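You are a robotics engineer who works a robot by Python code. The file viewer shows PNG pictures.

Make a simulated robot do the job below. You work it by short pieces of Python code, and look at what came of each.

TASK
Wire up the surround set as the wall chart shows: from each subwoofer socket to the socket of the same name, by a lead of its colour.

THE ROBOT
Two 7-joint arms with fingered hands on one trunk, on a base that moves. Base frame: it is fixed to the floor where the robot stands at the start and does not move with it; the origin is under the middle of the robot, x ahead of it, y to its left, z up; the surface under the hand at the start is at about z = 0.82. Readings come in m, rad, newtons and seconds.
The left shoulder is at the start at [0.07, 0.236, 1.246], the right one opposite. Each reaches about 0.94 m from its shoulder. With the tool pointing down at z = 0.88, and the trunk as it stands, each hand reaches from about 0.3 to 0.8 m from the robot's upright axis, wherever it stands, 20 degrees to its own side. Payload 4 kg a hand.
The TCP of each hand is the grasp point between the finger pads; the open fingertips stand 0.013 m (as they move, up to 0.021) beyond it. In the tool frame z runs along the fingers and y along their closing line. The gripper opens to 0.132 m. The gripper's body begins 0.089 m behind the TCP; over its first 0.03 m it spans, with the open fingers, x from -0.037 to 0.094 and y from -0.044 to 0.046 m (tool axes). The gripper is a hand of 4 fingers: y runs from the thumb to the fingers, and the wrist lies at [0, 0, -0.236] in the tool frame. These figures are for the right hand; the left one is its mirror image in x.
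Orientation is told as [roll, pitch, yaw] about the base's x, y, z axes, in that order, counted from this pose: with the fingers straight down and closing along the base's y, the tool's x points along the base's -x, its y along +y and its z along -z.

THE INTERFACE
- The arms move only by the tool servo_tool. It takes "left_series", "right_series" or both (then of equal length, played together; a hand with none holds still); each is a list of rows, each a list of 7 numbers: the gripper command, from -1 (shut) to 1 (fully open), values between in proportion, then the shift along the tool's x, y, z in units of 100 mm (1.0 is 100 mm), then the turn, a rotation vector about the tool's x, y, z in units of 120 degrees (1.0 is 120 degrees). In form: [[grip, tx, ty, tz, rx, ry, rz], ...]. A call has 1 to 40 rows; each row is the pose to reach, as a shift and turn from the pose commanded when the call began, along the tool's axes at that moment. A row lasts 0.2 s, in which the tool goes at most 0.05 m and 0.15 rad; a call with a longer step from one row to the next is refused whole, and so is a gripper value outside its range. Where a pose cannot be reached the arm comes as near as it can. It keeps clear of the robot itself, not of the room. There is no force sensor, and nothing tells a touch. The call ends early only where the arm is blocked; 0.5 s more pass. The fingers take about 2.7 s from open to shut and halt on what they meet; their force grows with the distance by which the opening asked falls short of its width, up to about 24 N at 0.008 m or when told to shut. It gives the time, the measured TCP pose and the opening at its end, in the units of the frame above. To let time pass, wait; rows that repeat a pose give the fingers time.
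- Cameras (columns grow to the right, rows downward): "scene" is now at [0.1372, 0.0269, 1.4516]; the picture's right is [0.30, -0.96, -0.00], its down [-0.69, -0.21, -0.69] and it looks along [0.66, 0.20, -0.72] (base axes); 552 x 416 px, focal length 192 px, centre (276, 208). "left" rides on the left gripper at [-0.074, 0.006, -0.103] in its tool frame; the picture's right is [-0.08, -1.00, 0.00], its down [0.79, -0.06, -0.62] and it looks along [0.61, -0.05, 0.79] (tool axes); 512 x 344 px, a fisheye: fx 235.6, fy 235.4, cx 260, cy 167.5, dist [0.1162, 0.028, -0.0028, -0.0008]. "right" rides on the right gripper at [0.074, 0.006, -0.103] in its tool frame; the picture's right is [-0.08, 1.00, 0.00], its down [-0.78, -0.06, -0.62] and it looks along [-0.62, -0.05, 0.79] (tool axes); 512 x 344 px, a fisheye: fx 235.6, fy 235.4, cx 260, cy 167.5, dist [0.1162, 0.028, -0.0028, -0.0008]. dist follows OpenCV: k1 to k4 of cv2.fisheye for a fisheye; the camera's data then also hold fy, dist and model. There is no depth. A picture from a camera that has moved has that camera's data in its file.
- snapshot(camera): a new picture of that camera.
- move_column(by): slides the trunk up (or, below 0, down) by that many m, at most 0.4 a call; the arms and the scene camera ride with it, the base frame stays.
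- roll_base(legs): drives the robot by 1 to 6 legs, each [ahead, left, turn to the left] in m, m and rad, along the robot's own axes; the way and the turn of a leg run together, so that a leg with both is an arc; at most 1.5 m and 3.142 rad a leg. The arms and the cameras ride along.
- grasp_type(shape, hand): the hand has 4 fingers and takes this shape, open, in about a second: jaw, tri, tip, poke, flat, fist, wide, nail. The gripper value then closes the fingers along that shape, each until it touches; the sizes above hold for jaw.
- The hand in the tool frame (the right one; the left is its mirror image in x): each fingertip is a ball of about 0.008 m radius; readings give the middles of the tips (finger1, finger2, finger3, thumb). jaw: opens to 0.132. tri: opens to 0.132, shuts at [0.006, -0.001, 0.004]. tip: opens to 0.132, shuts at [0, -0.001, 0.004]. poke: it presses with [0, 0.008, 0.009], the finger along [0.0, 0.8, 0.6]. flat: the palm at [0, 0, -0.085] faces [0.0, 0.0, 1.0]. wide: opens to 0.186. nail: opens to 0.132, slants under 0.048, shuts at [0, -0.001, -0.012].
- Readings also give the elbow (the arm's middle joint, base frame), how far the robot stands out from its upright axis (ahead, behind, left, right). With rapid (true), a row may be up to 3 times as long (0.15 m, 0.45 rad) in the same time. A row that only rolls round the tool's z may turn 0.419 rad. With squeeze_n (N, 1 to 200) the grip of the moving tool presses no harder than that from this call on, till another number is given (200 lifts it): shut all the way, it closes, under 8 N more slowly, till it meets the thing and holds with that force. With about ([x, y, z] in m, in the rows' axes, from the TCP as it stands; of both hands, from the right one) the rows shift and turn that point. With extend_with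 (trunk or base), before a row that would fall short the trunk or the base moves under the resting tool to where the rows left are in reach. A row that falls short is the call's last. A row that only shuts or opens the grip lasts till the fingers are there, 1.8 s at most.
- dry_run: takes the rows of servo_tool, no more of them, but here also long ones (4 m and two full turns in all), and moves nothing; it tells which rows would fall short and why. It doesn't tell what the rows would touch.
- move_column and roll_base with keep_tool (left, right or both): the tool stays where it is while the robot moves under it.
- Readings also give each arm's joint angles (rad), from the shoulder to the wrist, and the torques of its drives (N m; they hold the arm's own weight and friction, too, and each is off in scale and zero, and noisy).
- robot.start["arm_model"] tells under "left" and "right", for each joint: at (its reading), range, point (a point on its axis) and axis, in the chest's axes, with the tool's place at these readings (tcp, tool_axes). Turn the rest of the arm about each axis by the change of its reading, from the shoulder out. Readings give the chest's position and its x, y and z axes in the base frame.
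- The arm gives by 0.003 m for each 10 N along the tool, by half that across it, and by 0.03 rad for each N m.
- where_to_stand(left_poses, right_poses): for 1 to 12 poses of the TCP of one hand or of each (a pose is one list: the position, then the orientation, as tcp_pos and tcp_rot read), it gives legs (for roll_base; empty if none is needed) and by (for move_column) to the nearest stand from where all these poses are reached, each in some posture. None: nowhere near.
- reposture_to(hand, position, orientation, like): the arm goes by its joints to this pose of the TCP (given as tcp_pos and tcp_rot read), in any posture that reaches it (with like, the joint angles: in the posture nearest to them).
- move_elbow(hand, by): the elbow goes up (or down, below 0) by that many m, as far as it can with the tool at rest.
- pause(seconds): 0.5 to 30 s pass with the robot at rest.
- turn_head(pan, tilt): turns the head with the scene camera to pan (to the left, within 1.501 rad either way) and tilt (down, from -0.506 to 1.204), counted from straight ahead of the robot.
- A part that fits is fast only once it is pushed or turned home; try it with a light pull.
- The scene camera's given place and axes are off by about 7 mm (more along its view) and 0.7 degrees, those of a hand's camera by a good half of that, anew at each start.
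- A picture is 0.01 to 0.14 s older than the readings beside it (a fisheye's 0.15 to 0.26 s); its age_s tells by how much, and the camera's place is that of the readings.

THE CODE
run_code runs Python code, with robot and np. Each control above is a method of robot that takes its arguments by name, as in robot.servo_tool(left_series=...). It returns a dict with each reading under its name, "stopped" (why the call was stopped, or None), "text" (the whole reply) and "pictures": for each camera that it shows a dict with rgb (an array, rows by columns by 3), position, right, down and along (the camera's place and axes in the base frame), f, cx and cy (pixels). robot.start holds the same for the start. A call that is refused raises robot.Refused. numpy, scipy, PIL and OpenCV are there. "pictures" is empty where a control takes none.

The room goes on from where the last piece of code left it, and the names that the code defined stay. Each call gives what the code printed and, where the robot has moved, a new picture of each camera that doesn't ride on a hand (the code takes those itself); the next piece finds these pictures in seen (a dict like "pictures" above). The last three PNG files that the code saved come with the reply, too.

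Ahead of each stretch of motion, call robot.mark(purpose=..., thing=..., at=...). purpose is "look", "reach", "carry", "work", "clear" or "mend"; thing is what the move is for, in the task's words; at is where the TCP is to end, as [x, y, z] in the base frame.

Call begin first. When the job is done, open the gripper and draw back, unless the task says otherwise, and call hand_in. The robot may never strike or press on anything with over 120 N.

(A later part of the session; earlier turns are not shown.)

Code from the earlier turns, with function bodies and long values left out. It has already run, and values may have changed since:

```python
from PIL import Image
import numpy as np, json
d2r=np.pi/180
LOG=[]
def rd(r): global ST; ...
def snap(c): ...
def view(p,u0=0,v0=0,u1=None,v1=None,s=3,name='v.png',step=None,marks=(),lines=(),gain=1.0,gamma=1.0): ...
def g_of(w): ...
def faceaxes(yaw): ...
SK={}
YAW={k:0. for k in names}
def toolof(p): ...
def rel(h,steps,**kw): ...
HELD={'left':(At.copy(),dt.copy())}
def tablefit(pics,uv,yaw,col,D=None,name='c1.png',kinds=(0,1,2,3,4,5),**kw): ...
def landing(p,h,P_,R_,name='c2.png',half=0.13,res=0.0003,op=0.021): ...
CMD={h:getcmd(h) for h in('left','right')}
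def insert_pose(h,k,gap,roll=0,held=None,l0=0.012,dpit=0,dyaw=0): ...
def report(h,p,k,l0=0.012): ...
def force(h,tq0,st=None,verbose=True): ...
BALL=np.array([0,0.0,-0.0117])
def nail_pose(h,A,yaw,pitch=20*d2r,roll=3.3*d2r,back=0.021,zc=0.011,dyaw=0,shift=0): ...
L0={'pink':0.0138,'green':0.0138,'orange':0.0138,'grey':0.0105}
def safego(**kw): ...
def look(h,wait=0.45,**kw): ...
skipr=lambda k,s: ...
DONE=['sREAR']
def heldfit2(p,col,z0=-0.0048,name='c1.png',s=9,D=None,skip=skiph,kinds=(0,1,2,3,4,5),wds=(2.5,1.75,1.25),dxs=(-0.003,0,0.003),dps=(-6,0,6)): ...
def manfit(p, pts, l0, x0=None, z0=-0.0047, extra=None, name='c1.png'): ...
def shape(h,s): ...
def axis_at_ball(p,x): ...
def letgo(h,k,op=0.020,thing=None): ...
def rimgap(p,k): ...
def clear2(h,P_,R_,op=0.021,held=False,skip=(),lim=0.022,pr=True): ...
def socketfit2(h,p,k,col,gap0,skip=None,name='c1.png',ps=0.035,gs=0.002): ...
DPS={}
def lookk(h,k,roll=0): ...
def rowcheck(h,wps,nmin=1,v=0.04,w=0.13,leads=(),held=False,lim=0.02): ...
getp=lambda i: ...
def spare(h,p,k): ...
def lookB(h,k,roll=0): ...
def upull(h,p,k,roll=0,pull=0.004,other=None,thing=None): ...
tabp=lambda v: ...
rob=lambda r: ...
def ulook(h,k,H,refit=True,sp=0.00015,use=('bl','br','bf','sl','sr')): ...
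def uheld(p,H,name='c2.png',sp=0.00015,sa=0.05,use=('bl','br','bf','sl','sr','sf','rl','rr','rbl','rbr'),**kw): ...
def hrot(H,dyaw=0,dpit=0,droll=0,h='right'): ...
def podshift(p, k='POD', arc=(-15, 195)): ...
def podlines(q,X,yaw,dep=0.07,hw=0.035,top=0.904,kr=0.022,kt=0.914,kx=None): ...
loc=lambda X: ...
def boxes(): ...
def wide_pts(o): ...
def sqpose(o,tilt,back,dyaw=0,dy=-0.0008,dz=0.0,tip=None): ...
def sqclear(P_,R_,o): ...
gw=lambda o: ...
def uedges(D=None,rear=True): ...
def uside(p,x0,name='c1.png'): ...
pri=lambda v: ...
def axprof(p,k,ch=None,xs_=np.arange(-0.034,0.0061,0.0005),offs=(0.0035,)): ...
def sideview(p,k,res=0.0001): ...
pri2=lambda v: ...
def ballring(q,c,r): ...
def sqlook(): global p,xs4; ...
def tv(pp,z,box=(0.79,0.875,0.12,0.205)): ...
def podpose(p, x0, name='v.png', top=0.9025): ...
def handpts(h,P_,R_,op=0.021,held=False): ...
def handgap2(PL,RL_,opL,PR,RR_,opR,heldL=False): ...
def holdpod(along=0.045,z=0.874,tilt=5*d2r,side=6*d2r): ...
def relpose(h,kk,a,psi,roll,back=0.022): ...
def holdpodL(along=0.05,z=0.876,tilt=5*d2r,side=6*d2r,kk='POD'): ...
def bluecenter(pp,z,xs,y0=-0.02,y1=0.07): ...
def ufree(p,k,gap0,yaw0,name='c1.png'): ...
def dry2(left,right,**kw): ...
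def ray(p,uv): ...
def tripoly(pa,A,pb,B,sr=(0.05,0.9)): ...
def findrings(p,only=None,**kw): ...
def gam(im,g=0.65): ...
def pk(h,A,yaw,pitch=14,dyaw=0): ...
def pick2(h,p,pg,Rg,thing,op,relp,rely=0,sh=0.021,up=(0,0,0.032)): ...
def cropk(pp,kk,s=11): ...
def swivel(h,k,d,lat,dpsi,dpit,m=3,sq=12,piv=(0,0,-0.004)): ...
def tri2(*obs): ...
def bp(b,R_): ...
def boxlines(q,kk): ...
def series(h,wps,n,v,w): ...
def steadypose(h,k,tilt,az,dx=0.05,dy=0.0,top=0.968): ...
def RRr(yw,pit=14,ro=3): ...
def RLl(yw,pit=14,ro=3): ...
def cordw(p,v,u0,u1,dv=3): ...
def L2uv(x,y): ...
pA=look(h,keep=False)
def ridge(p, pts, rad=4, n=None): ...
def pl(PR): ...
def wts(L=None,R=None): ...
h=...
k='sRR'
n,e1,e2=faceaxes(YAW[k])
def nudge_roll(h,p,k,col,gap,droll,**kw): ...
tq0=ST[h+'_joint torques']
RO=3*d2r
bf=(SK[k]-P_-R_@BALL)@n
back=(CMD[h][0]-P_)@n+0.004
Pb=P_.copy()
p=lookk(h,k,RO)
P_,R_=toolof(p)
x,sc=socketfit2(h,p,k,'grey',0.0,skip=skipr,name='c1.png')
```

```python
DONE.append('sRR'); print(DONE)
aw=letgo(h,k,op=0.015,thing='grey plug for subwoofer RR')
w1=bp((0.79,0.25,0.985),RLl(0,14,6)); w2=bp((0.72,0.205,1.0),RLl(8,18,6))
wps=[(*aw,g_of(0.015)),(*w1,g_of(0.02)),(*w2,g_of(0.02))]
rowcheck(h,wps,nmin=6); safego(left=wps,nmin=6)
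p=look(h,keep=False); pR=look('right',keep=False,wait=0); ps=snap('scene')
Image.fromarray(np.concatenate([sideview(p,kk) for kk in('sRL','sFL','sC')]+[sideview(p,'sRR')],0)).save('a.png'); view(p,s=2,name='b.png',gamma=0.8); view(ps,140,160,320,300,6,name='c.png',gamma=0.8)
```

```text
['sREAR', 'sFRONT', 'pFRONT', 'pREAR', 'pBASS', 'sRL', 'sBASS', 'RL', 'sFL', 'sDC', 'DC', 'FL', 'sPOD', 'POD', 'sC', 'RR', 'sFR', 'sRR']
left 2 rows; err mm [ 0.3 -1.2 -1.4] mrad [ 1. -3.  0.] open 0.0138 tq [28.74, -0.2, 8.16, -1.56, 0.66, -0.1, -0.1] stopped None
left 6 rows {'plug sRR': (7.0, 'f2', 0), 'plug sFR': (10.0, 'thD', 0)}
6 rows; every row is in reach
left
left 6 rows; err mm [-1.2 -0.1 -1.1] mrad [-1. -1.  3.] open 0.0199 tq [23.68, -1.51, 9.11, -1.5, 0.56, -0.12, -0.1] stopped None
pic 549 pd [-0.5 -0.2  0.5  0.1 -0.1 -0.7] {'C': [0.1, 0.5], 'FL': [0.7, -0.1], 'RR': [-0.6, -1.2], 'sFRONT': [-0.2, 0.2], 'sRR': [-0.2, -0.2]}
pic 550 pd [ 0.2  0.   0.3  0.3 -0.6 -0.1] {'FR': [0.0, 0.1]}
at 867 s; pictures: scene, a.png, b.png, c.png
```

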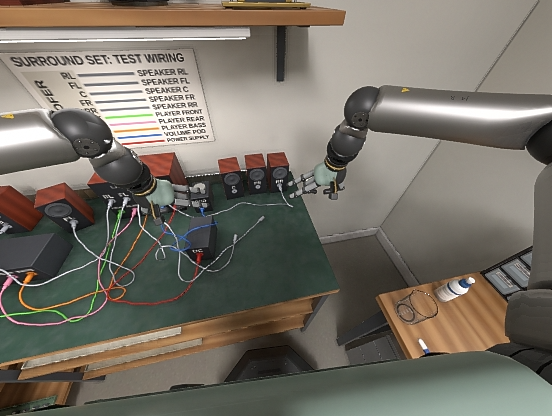

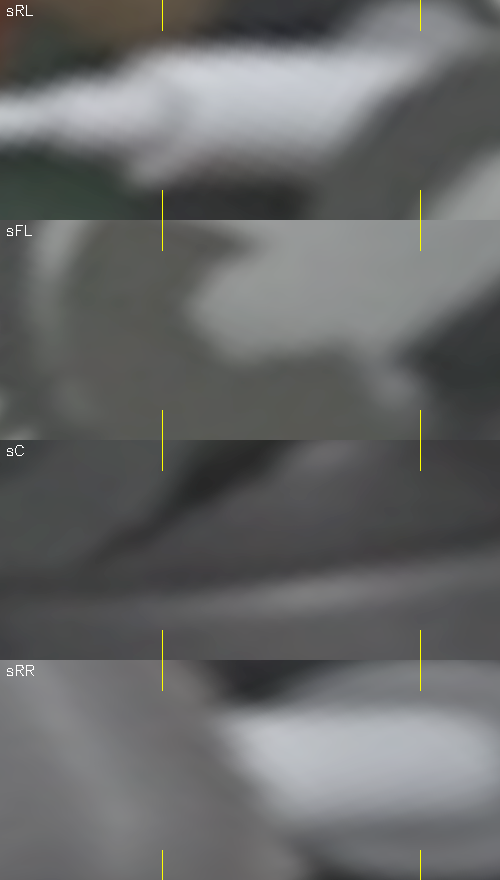

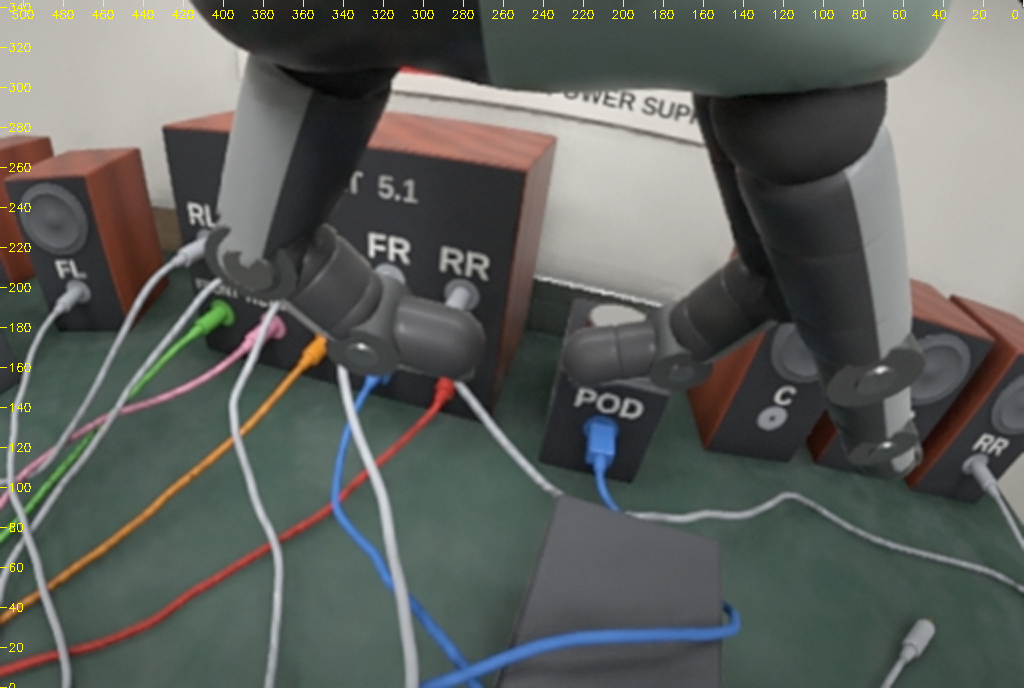

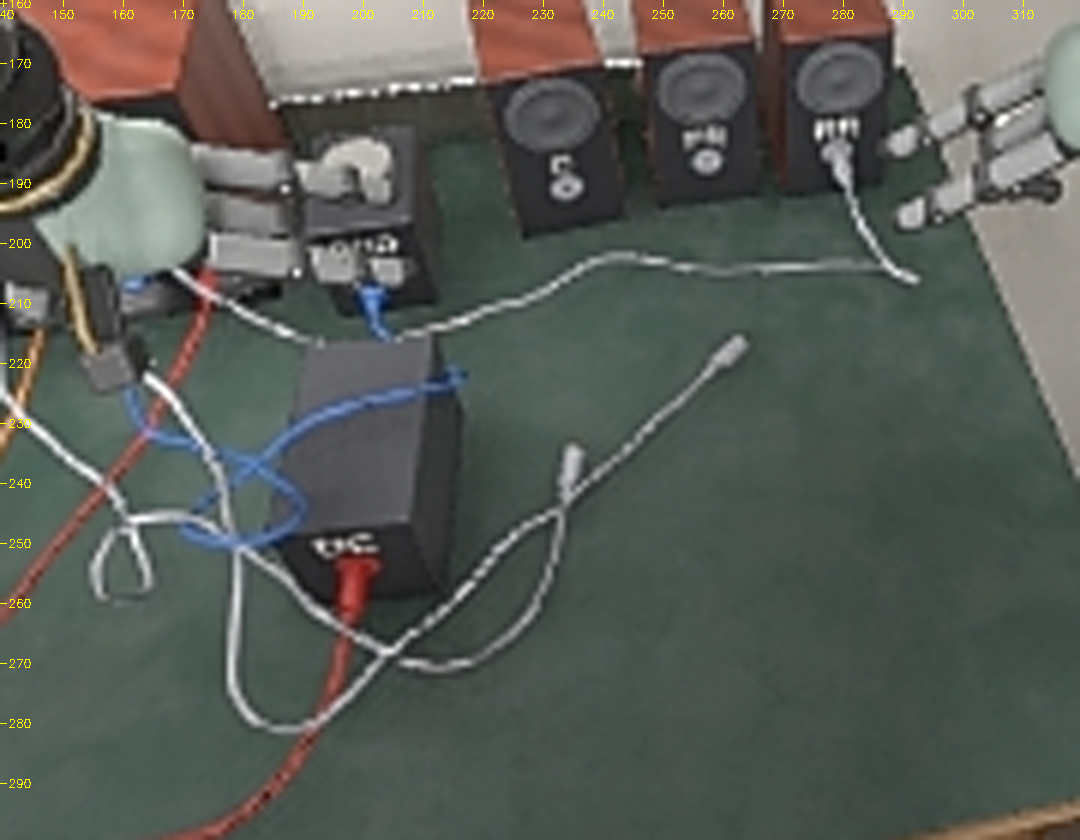

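```python
x4=tablefit([p],L2uv(925,624),-51*d2r,'grey',D=DPS['grey'],name=None); print('g4l',x4[:3].round(4),x4[3]/d2r)
pgR,RgR=nail_pose('right',x4[:3],x4[3],15*d2r,3.8*d2r,back=0.0218,zc=0.0107,dyaw=9*d2r)
wr=[(*bp((0.725,-0.15,0.96),RRr(-30,15,4)),g_of(0.02)),(pgR+np.array([0,-0.005,0.085]),RgR,g_of(0.02)),(pgR+np.array([0,0,0.04]),RgR,g_of(0.02))]
wl=[(*bp((0.635,0.215,0.995),RLl(0,14,8)),g_of(0.02)),(*bp((0.572,0.222,0.945),RLl(-5,12,10)),g_of(0.02))]
rowcheck('right',wr,nmin=8); rowcheck('left',wl,nmin=8)
robot.mark(purpose='reach',thing='grey lead for speaker FR',at=[0.575,0.205,0.885])
safego(left=wl,right=wr,nmin=8)
p=look('left',keep=False); pR=look('right',keep=False,wait=0)
view(p,s=2,name='a.png',gamma=0.8); view(pR,s=2,name='b.png',gamma=0.8)
```

```text
fit A [ 0.7704 -0.0816  0.8257] yaw -48.9 pit 1.1 {} n 78 med 0.16 out 7 sd [0.26 0.41 0.3 ] [0.3 0.5]
g4l [ 0.7704 -0.0816  0.8257] -48.87156053792884
right 9 rows {}
left 8 rows {}
9 rows; every row is in reach
left
  least gap between hands 0.115
left 9 rows; err mm [ 0.1  0.7 -0.9] mrad [-1.  2.  5.] open 0.0197 tq [16.27, -2.57, 7.1, 0.86, 0.66, -0.06, -0.11] stopped None
right 9 rows; err mm [ 1.1 -2.1  0.9] mrad [-0.  1.  2.] open 0.0198 tq [22.71, -0.79, 9.18, -0.38, -0.15, 0.08, 0.23] stopped None
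pic 552 pd [-0.5 -0.3  0.5 -1.  -0.8  0.5] {'C': [-0.1, 0.1], 'FL': [0.6, -0.3], 'sDC': [-0.2, -0.1], 'sRL': [-0.0, 0.1], 'sRR': [-0.1, 0.1]}
pic 553 pd [-0.1  1.8 -0.5  1.3  0.6  0.9] {'FR': [1.4, 0.0], 'RR': [-0.6, -0.5]}
at 870 s; pictures: scene, a.png, b.png
```

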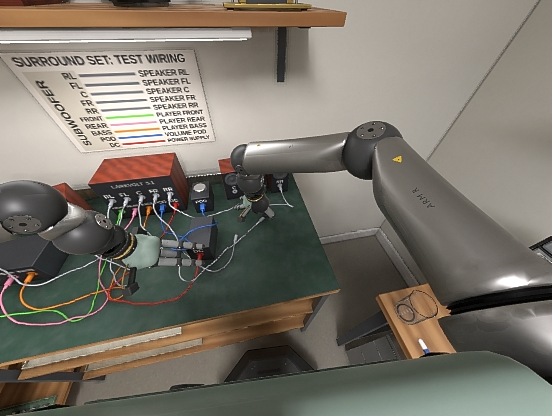

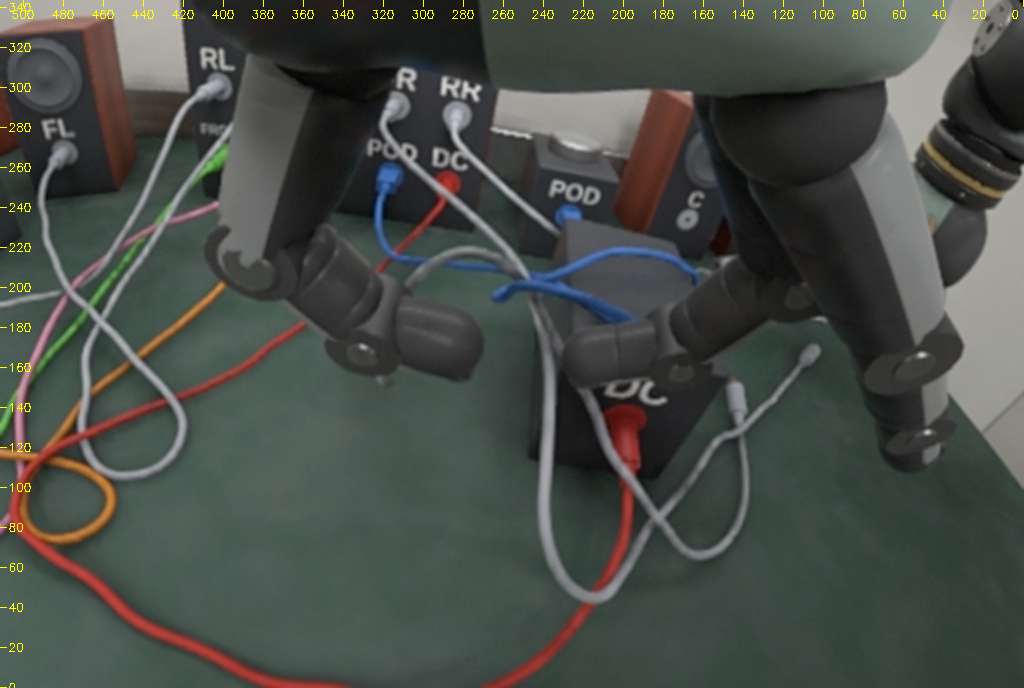

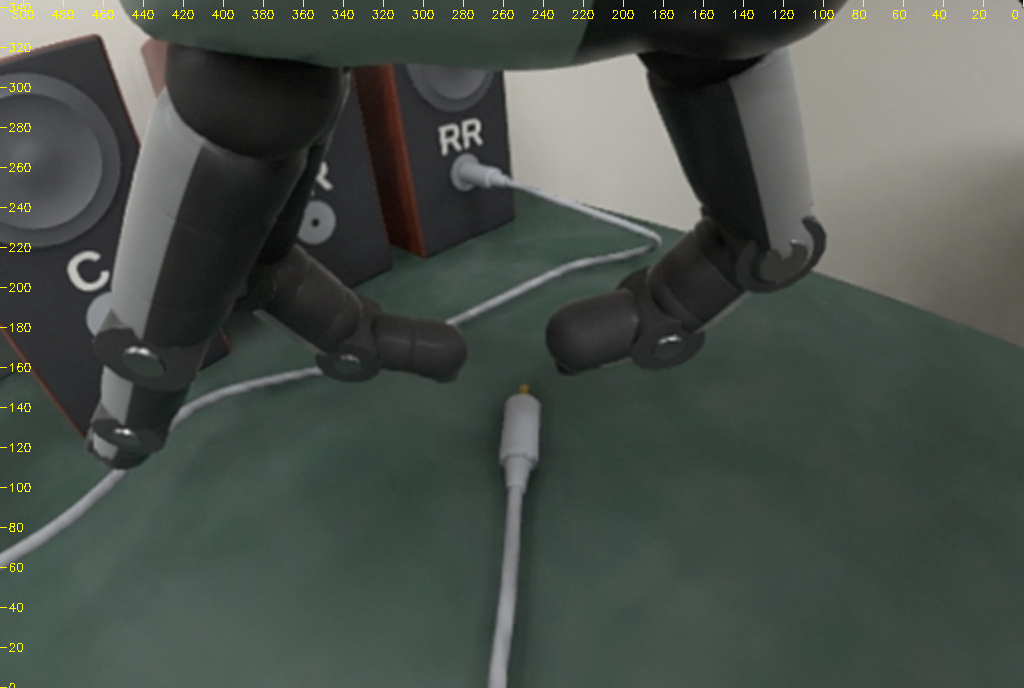

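```python
A=ridge(p,[L2uv(*a) for a in [(546,345),(549,380),(548,420),(546,460),(545,500),(548,540),(558,572),(578,592),(600,597)]])
B=ridge(pA,[L2uv(*a) for a in [(88,440),(84,490),(76,530),(65,570),(55,610),(48,650),(47,682)]])
print(tripoly(p,A,pA,B,sr=(0.05,0.35)).round(4))
Bs=ridge(ps,[(178.5,246),(179,254),(178.5,262),(178,270),(179,277),(183,280.5),(188,281.5),(193,279.5)],rad=1.5)
print(tripoly(p,A,ps,Bs,sr=(0.05,0.35)).round(4))
print([(v,cordw(p,v,230,247,2).tolist()) for v in (135,120,105,90)])
```

```text
[[ 0.6206  0.2037  0.906   0.1493]
 [ 0.6005  0.2037  0.9064  0.1853]
 [ 0.5822  0.205   0.905   0.2032]
 [ 0.5676  0.206   0.9021  0.0737]
 [ 0.5575  0.2055  0.8943 14.1785]
 [ 0.5471  0.2031  0.8874 33.8339]
 [ 0.5378  0.1992  0.885  50.0256]
 [ 0.5305  0.1944  0.8868 62.235 ]
 [ 0.5275  0.1896  0.892  66.9727]]
[[0.6189 0.2042 0.9074 0.076 ]
 [0.6049 0.2023 0.9022 0.0303]
 [0.589  0.2025 0.8974 0.063 ]
 [0.574  0.2033 0.8935 0.0582]
 [0.5611 0.2038 0.8886 0.0718]
 [0.5495 0.2016 0.8826 0.0651]
 [0.5418 0.1963 0.876  0.0376]
 [0.5372 0.1883 0.8697 0.015 ]
 [0.5404 0.1756 0.8582 0.0202]]
[(135, [5.51, 236.89]), (120, [5.82, 237.81]), (105, [5.64, 238.65]), (90, [5.52, 239.48])]
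at 870 s; pictures: none, as the robot has not moved
```

```python
h='left'; Rg=RLl(-4,12,10); c=np.array([0.579,0.204,0.8915]); pg=c-Rg@BALL
clear2(h,pg,Rg,0.02)
safego(left=[(pg-Rg[:,2]*0.025,Rg,g_of(0.02)),(pg,Rg,g_of(0.02))],nmin=4)
rel(h,[(-1,(0,0,0))],squeeze_n=12)
p=look(h,keep=False); view(p,200,110,300,230,6,name='a.png',gamma=0.7); print(ST['left_opening'])
```

```text
clear 
4 rows; every row is in reach
left
left 4 rows; err mm [ 0.8 -1.6  0.7] mrad [-4. -2.  1.] open 0.0197 tq [17.59, -0.76, 7.21, 2.14, 0.78, -0.13, -0.13] stopped None
left 1 rows; err mm [ 0.6 -1.5  0.5] mrad [-4. -2. -0.] open 0.0001 tq [17.99, -1.38, 7.3, 1.95, 0.68, -0.01, -0.15] stopped None
pic 554 pd [-0.4  0.1 -0.2 -0.4  0.6  1.1] {'FL': [0.5, -0.2], 'sDC': [-0.1, 0.0], 'sFRONT': [-0.2, -0.0]}
0.0001
at 873 s; pictures: scene, a.png
```

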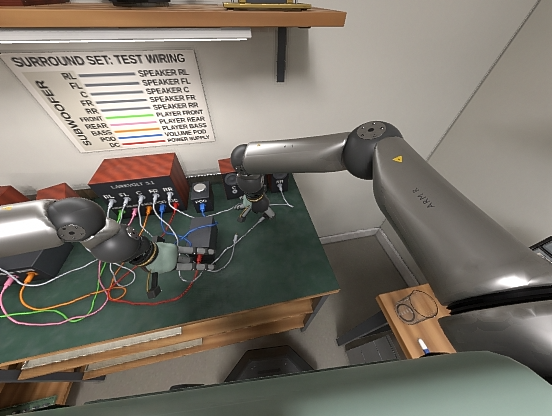

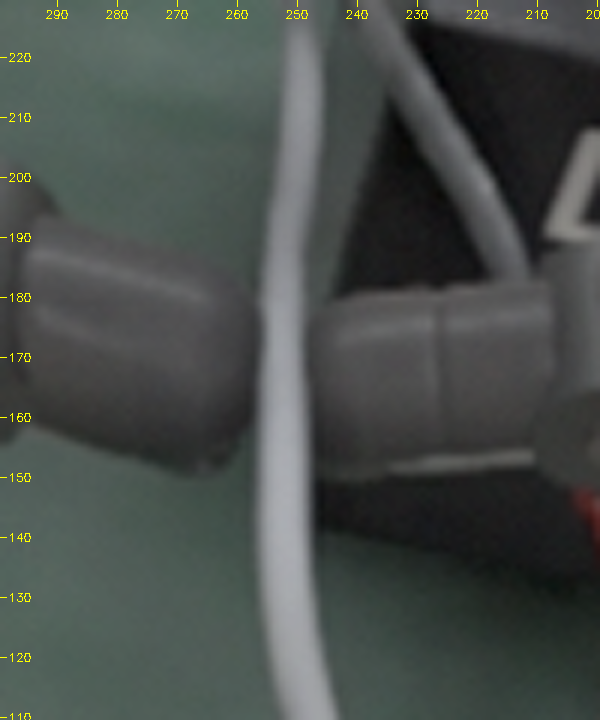

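```python
w1=bp((0.587,0.195,0.94),RLl(-4,10,10)); w2=bp((0.63,0.165,0.99),RLl(-4,8,10))
print(handgap2(*w2,0.003,*CMD['right'],0.02),handgap2(*w2,0.003,pgR,RgR,0.02))
robot.mark(purpose='carry',thing='grey lead for speaker FR',at=[float(a) for a in w2[0]])
safego(left=[(*w1,-1),(*w2,-1)],nmin=6,squeeze_n=12)
pL=look('left',keep=False); h='right'; p=look(h,keep=False,wait=0)
x4b=tablefit([p],x4[:3],x4[3],'grey',D=DPS['grey'],name='c1.png'); print(x4b[:3].round(4),x4b[3]/d2r)
pg,Rg=nail_pose('right',x4b[:3],x4b[3],15*d2r,3.8*d2r,back=0.0218,zc=0.0107,dyaw=9*d2r); landing(p,'right',pg,Rg,name='c2.png'); view(pL,s=2,name='a.png',gamma=0.8)
```

```text
(0.071, 'f3', 'cam') (0.072, 'f3', 'w0.24')
6 rows; every row is in reach
left
left 6 rows; err mm [-1.2 -0.5 -0.6] mrad [ 0. -2.  2.] open 0.0001 tq [20.35, -1.58, 8.49, -1.3, 0.78, -0.13, -0.1] stopped None
pic 555 pd [ 0.5 -0.  -0.  -0.8 -0.5  0.3] {'C': [0.1, 0.2], 'sFL': [-0.1, -0.0], 'sFRONT': [-0.1, -0.1], 'sREAR': [-0.0, -0.1], 'sRL': [-0.1, -0.0]}
pic 556 pd [-0.4  0.2 -0.3  0.8  0.4 -0.5] {'FR': [0.6, 0.2], 'RR': [-1.0, -0.6]}
fit A [ 0.7686 -0.0813  0.8257] yaw -50.6 pit -0.3 {} n 79 med 0.26 out 4 sd [0.23 0.23 0.26] [0.2 0.4]
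[ 0.7686 -0.0813  0.8257] -50.61192913989766
bottoms mm: th 0.1  thD 7.0  thP 29.8  f2 2.6  f2D 11.4  f2P 37.3  f1 3.2  f1D 13.7  f3 15.1  f3D 25.6  f3P 50.1  f3K 84.6  cam 59.5
at 874 s; pictures: scene, c1.png, c2.png, a.png
```

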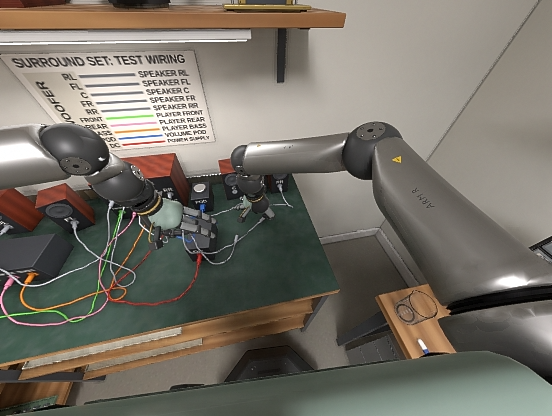

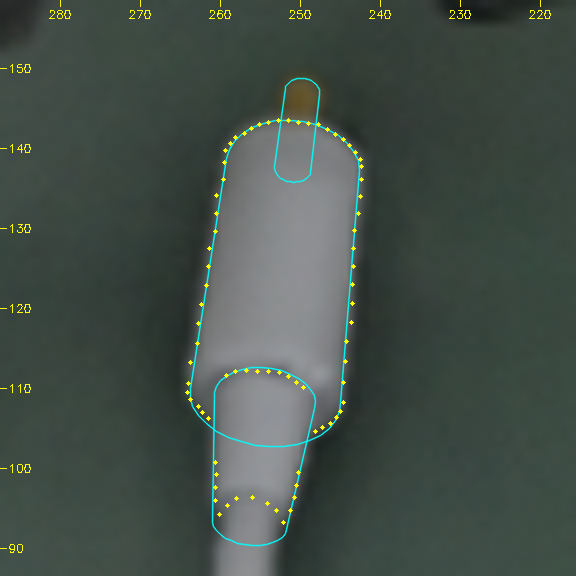

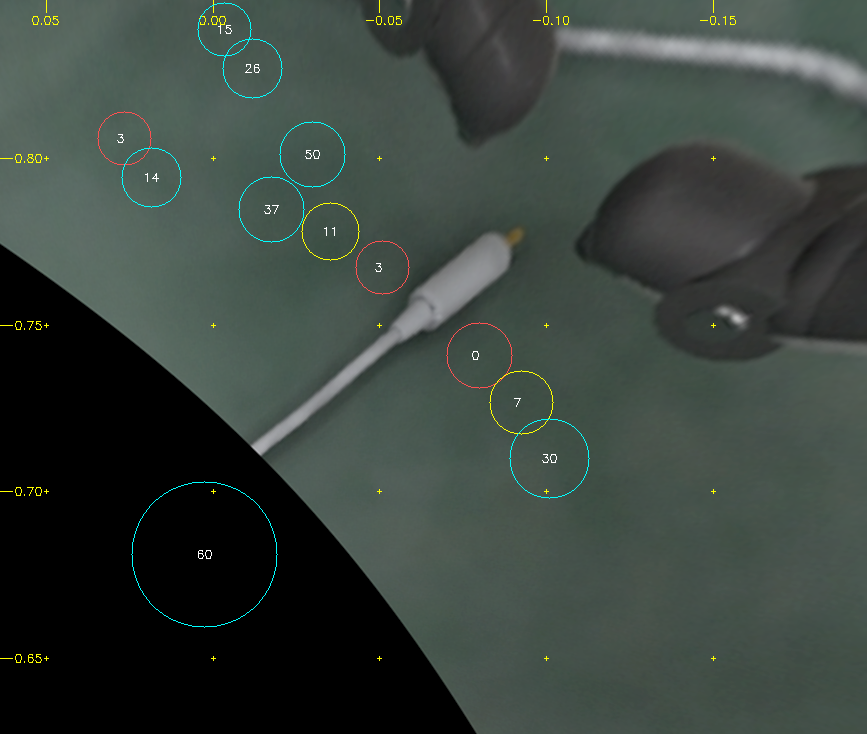

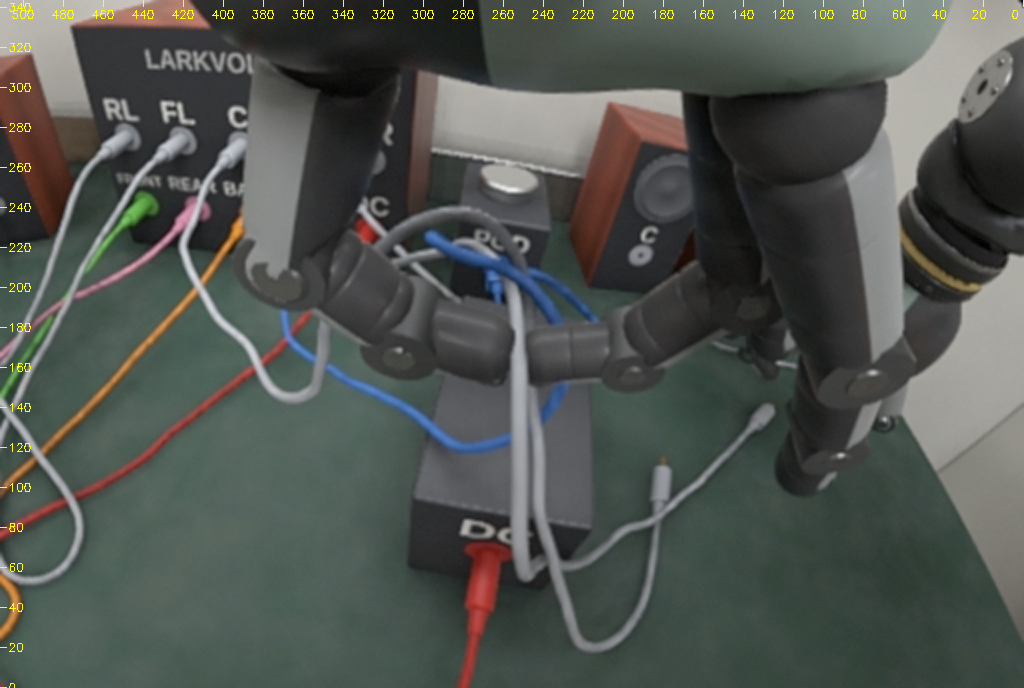

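```python
p,ok=pick2(h,p,pg,Rg,'grey plug for speaker FR',0.020,14,rely=-5,sh=0.021,up=(0.008,-0.004,0.032))
print(ok,HELD[h],ST['right_opening']); view(p,228,130,283,210,11,name='a.png',gamma=0.6,gain=1.2)
```

```text
right grab: err [ 1.1 -1.5  0.5] open 0.0071 stopped None [[0.0225, 0.0959, -0.0072], [-0.0005, 0.0087, -0.0115], [-0.0232, 0.0938, -0.0049], [0.0, -0.0156, -0.0129]]
right 3 rows; err mm [ 1.7 -1.3  1.4] mrad [-3.  5.  6.] open 0.006 tq [22.69, -1.23, 8.75, -0.85, -0.29, 0.16, 0.2] stopped None
pic 557 no rings
held: score 23 of 33; in tool [-21.2  -3.9  -1.1] rel pitch 10.1 yaw -7.9 axis at x=0 [ 0.  -0.9 -4.9]
True (array([-0.02115817, -0.00387196, -0.00109072]), array([-0.97518469, -0.13739212,  0.17360365])) 0.006
at 878 s; pictures: scene, c2.png, a.png
```

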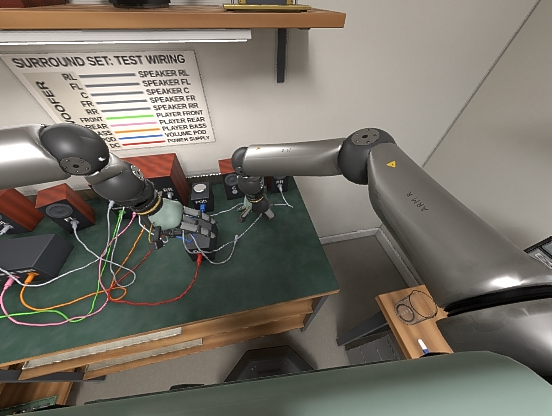

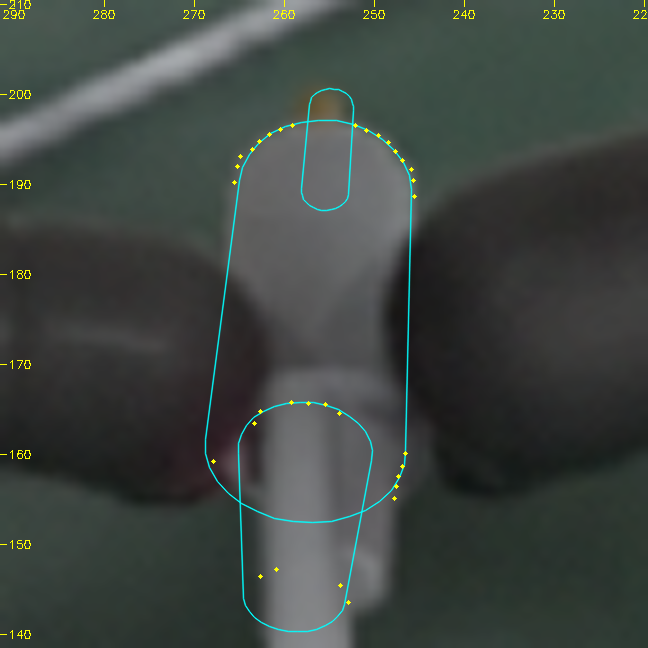

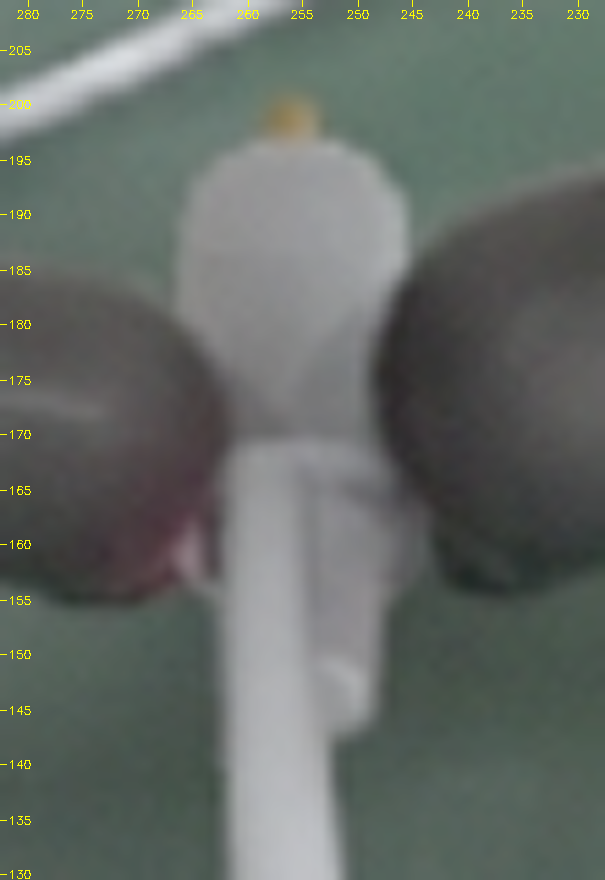

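```python
manfit(p,{'front':(255.8,197.0),'rel':(254.8,165.5),'end':(253.8,149.5),'tip':(256,198.8)},L0['grey'])
k='FR'; n,e1,e2=faceaxes(YAW[k])
for ro in (0,4):
  for dyw in (0,3,5):
    P_,R_=insert_pose(h,k,-0.004,ro*d2r,l0=L0['grey'],dyaw=dyw*d2r); print(ro,dyw,end=' '); clear2(h,P_,R_,0.006,False)
```

```text
res [ 0.2  0.5 -0.2  2.1  0.1 -1.7 -0.1 -0.8  0.2] sd [0.4 0.4 0.3] [0.6 0.5]
in tool [-21.8  -3.9  -0.4] rel pitch 10.9 yaw -3.9
0 0 clear C f3 -3 | FR body-25,-30,-105 5 | RR thP 14
0 3 clear C f3 3 | FR body-25,-30,-105 4 | RR thP 11
0 5 clear FR body-25,-30,-105 3 | C f3 6 | RR thP 9
4 0 clear C f3 -3 | FR body-25,-30,-105 5 | RR body-25,-30,-105 9
4 3 clear C f3 3 | FR body-25,-30,-105 4 | RR body-25,-30,-105 7
4 5 clear FR body-25,-30,-105 2 | C f3 6 | RR body-25,-30,-105 6
at 878 s; pictures: none, as the robot has not moved
```

```python
RO=2*d2r
Pi,Ri=insert_pose(h,k,0.014,RO,l0=L0['grey'],dyaw=2*d2r,dpit=2*d2r)
wr=[(*bp((0.805,-0.088,0.868),RRr(-25,15,3)),-1),(Pi,Ri,-1)]
wl=[(*bp((0.675,0.13,0.975),RLl(12,8,6)),-1)]
rowcheck('right',wr,held=True,nmin=9); rowcheck('left',wl,nmin=9)
robot.mark(purpose='carry',thing='grey plug for speaker FR',at=[float(a) for a in Pi])
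safego(left=wl,right=wr,nmin=10,squeeze_n=5)
p=lookk(h,k,RO); heldfit2(p,'grey',name='c1.png',D=DPS['grey']); report(h,p,k,L0['grey'])
pL=look('left',keep=False,wait=0); ps=snap('scene'); view(pL,s=2,name='a.png',gamma=0.8); view(ps,140,160,320,300,6,name='b.png',gamma=0.8)
```

```text
right 9 rows {'C': (17.0, 'f3', 8)}
left 9 rows {}
10 rows; every row is in reach
left
  least gap between hands 0.076
left 10 rows; err mm [-1.4 -0.2 -0.4] mrad [-1. -1.  2.] open 0.0001 tq [24.46, -0.06, 8.13, -0.91, 0.48, -0.2, -0.15] stopped None
right 10 rows; err mm [ 3.  -0.3 -0. ] mrad [-4.  1.  1.] open 0.006 tq [25.33, -0.78, 5.13, -3.66, 0.0, 0.2, 0.28] stopped None
pic 558 ring [256.  207.2] n 60 others [] pd [-0.1 -0.6 -0.1 -0.3  0.1 -0.5] dist 163.7 by size 165.1
held: score 26 of 40; in tool [-21.4  -3.7  -1.4] rel pitch 8.6 yaw -4.1 axis at x=0 [ 0.  -2.2 -4.6]
tip - socket mm: depth -12.3 left -0.2 up 1.2 | axis yaw 1.9 pitch 4.2
pic 559 pd [-0.1  0.1  0.2  0.2 -0.   0.9] {'FL': [0.4, -0.2], 'sRL': [-0.3, 0.1], 'sRR': [0.1, 0.1]}
at 881 s; pictures: scene, c1.png, a.png, b.png
```

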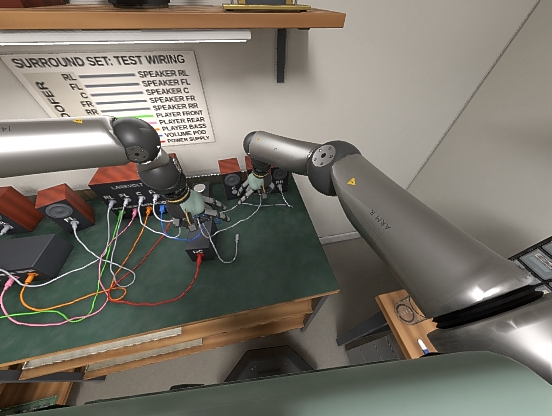

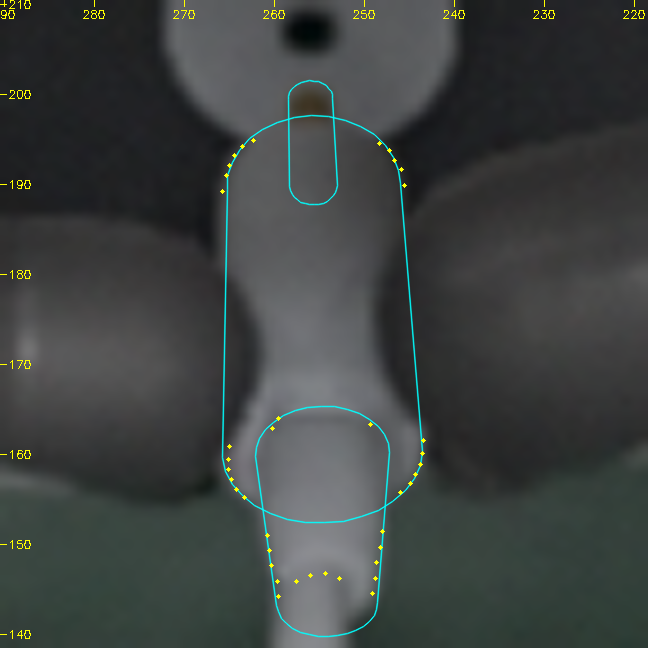

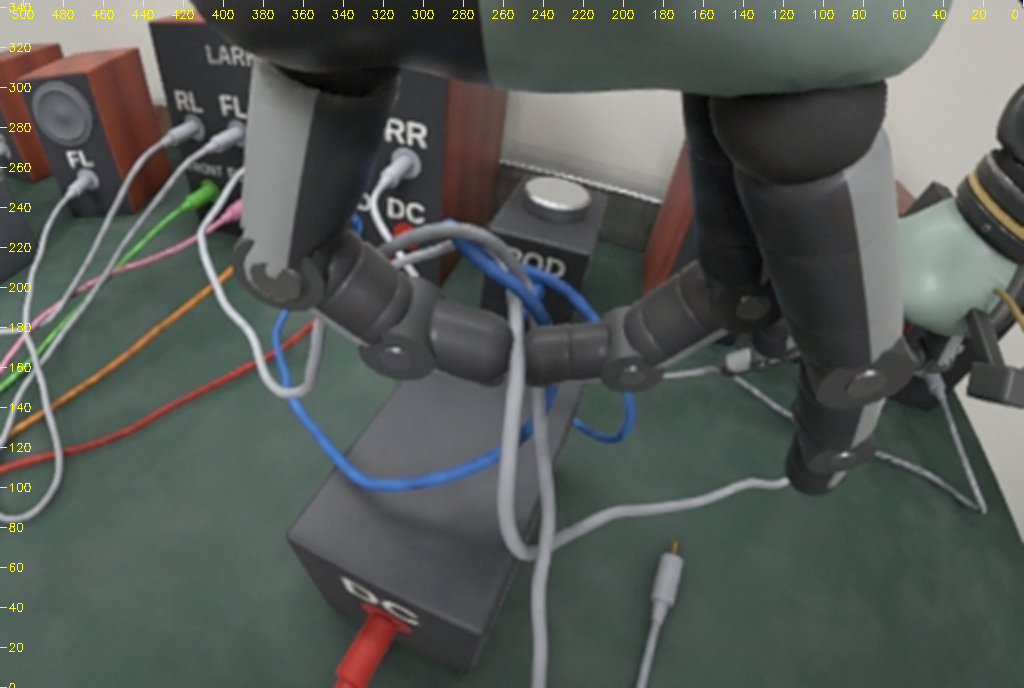

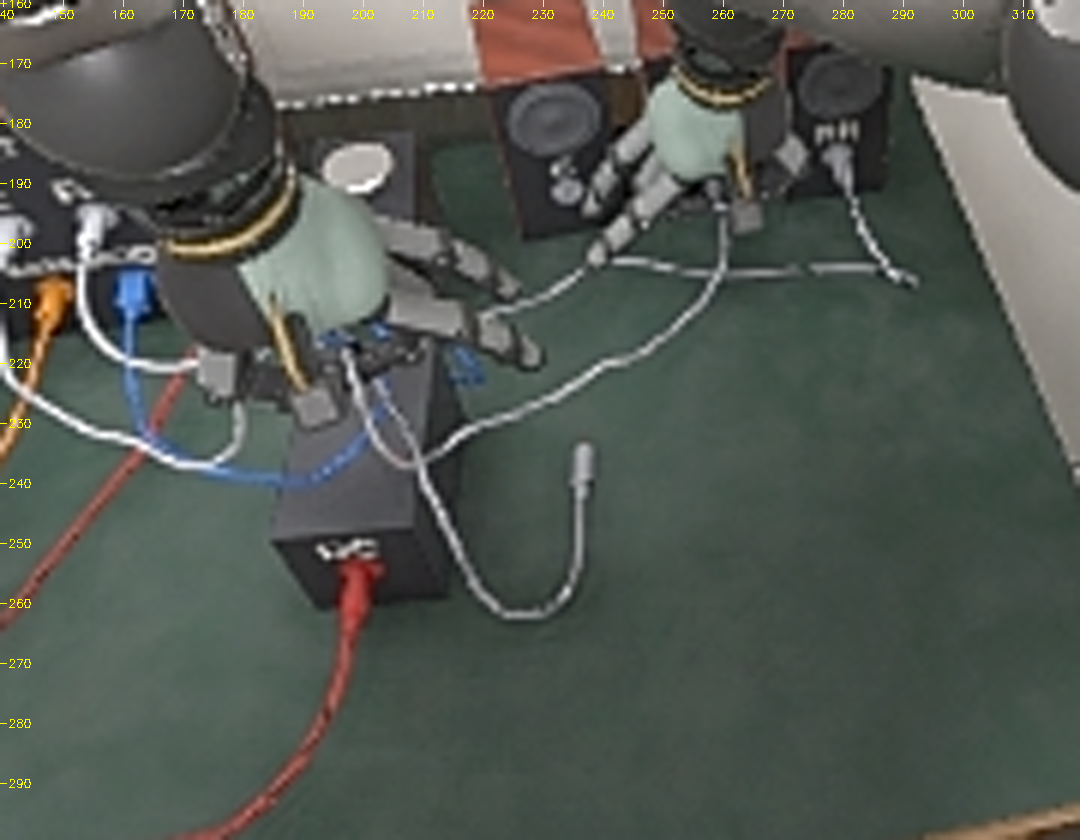

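```python
w=bp((0.712,0.128,0.958),RLl(10,6,4))
robot.mark(purpose='clear',thing='grey lead for speaker FR',at=[float(a) for a in w[0]])
safego(left=[(*w,-1)],nmin=4)
shape('left','flat'); print(ST['left_fingertips'])
pL=look('left',keep=False); ps=snap('scene'); view(pL,s=2,name='a.png',gamma=0.8); view(ps,140,160,320,300,6,name='b.png',gamma=0.8)
p=lookk(h,k,RO); heldfit2(p,'grey',name='c1.png',D=DPS['grey']); report(h,p,k,L0['grey'])
```

```text
4 rows; every row is in reach
left
left 4 rows; err mm [-0.9 -1.8 -1.1] mrad [-4. -5.  0.] open 0.0001 tq [26.22, 0.08, 8.62, -1.9, 0.57, -0.17, -0.14] stopped None
left flat open 0.0001 t 882.8
[[-0.0233, 0.0142, 0.0143], [-0.0004, 0.0287, 0.0164], [0.0232, 0.0155, 0.0146], [0.0, 0.0208, 0.0009]]
pic 561 pd [-0.1  0.   0.3  0.5 -0.1  0.9] {'FL': [0.5, -0.4], 'sC': [-0.0, 0.1], 'sDC': [0.1, -0.1], 'sFL': [-0.1, 0.1], 'sFR': [0.1, 0.0], 'sREAR': [-0.0, 0.1], 'sRL': [-0.2, 0.2]}
pic 563 ring [255.  207.2] n 60 others [] pd [-0.  0. -0.  0.  0.  0.] dist 164.1 by size 165.1
held: score 33 of 46; in tool [-20.8  -3.1  -1.7] rel pitch 7.5 yaw -3.2 axis at x=0 [ 0.  -1.9 -4.5]
tip - socket mm: depth -13.5 left 1.2 up 1.9 | axis yaw 2.7 pitch 5.3
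at 884 s; pictures: scene, a.png, b.png, c1.png
```

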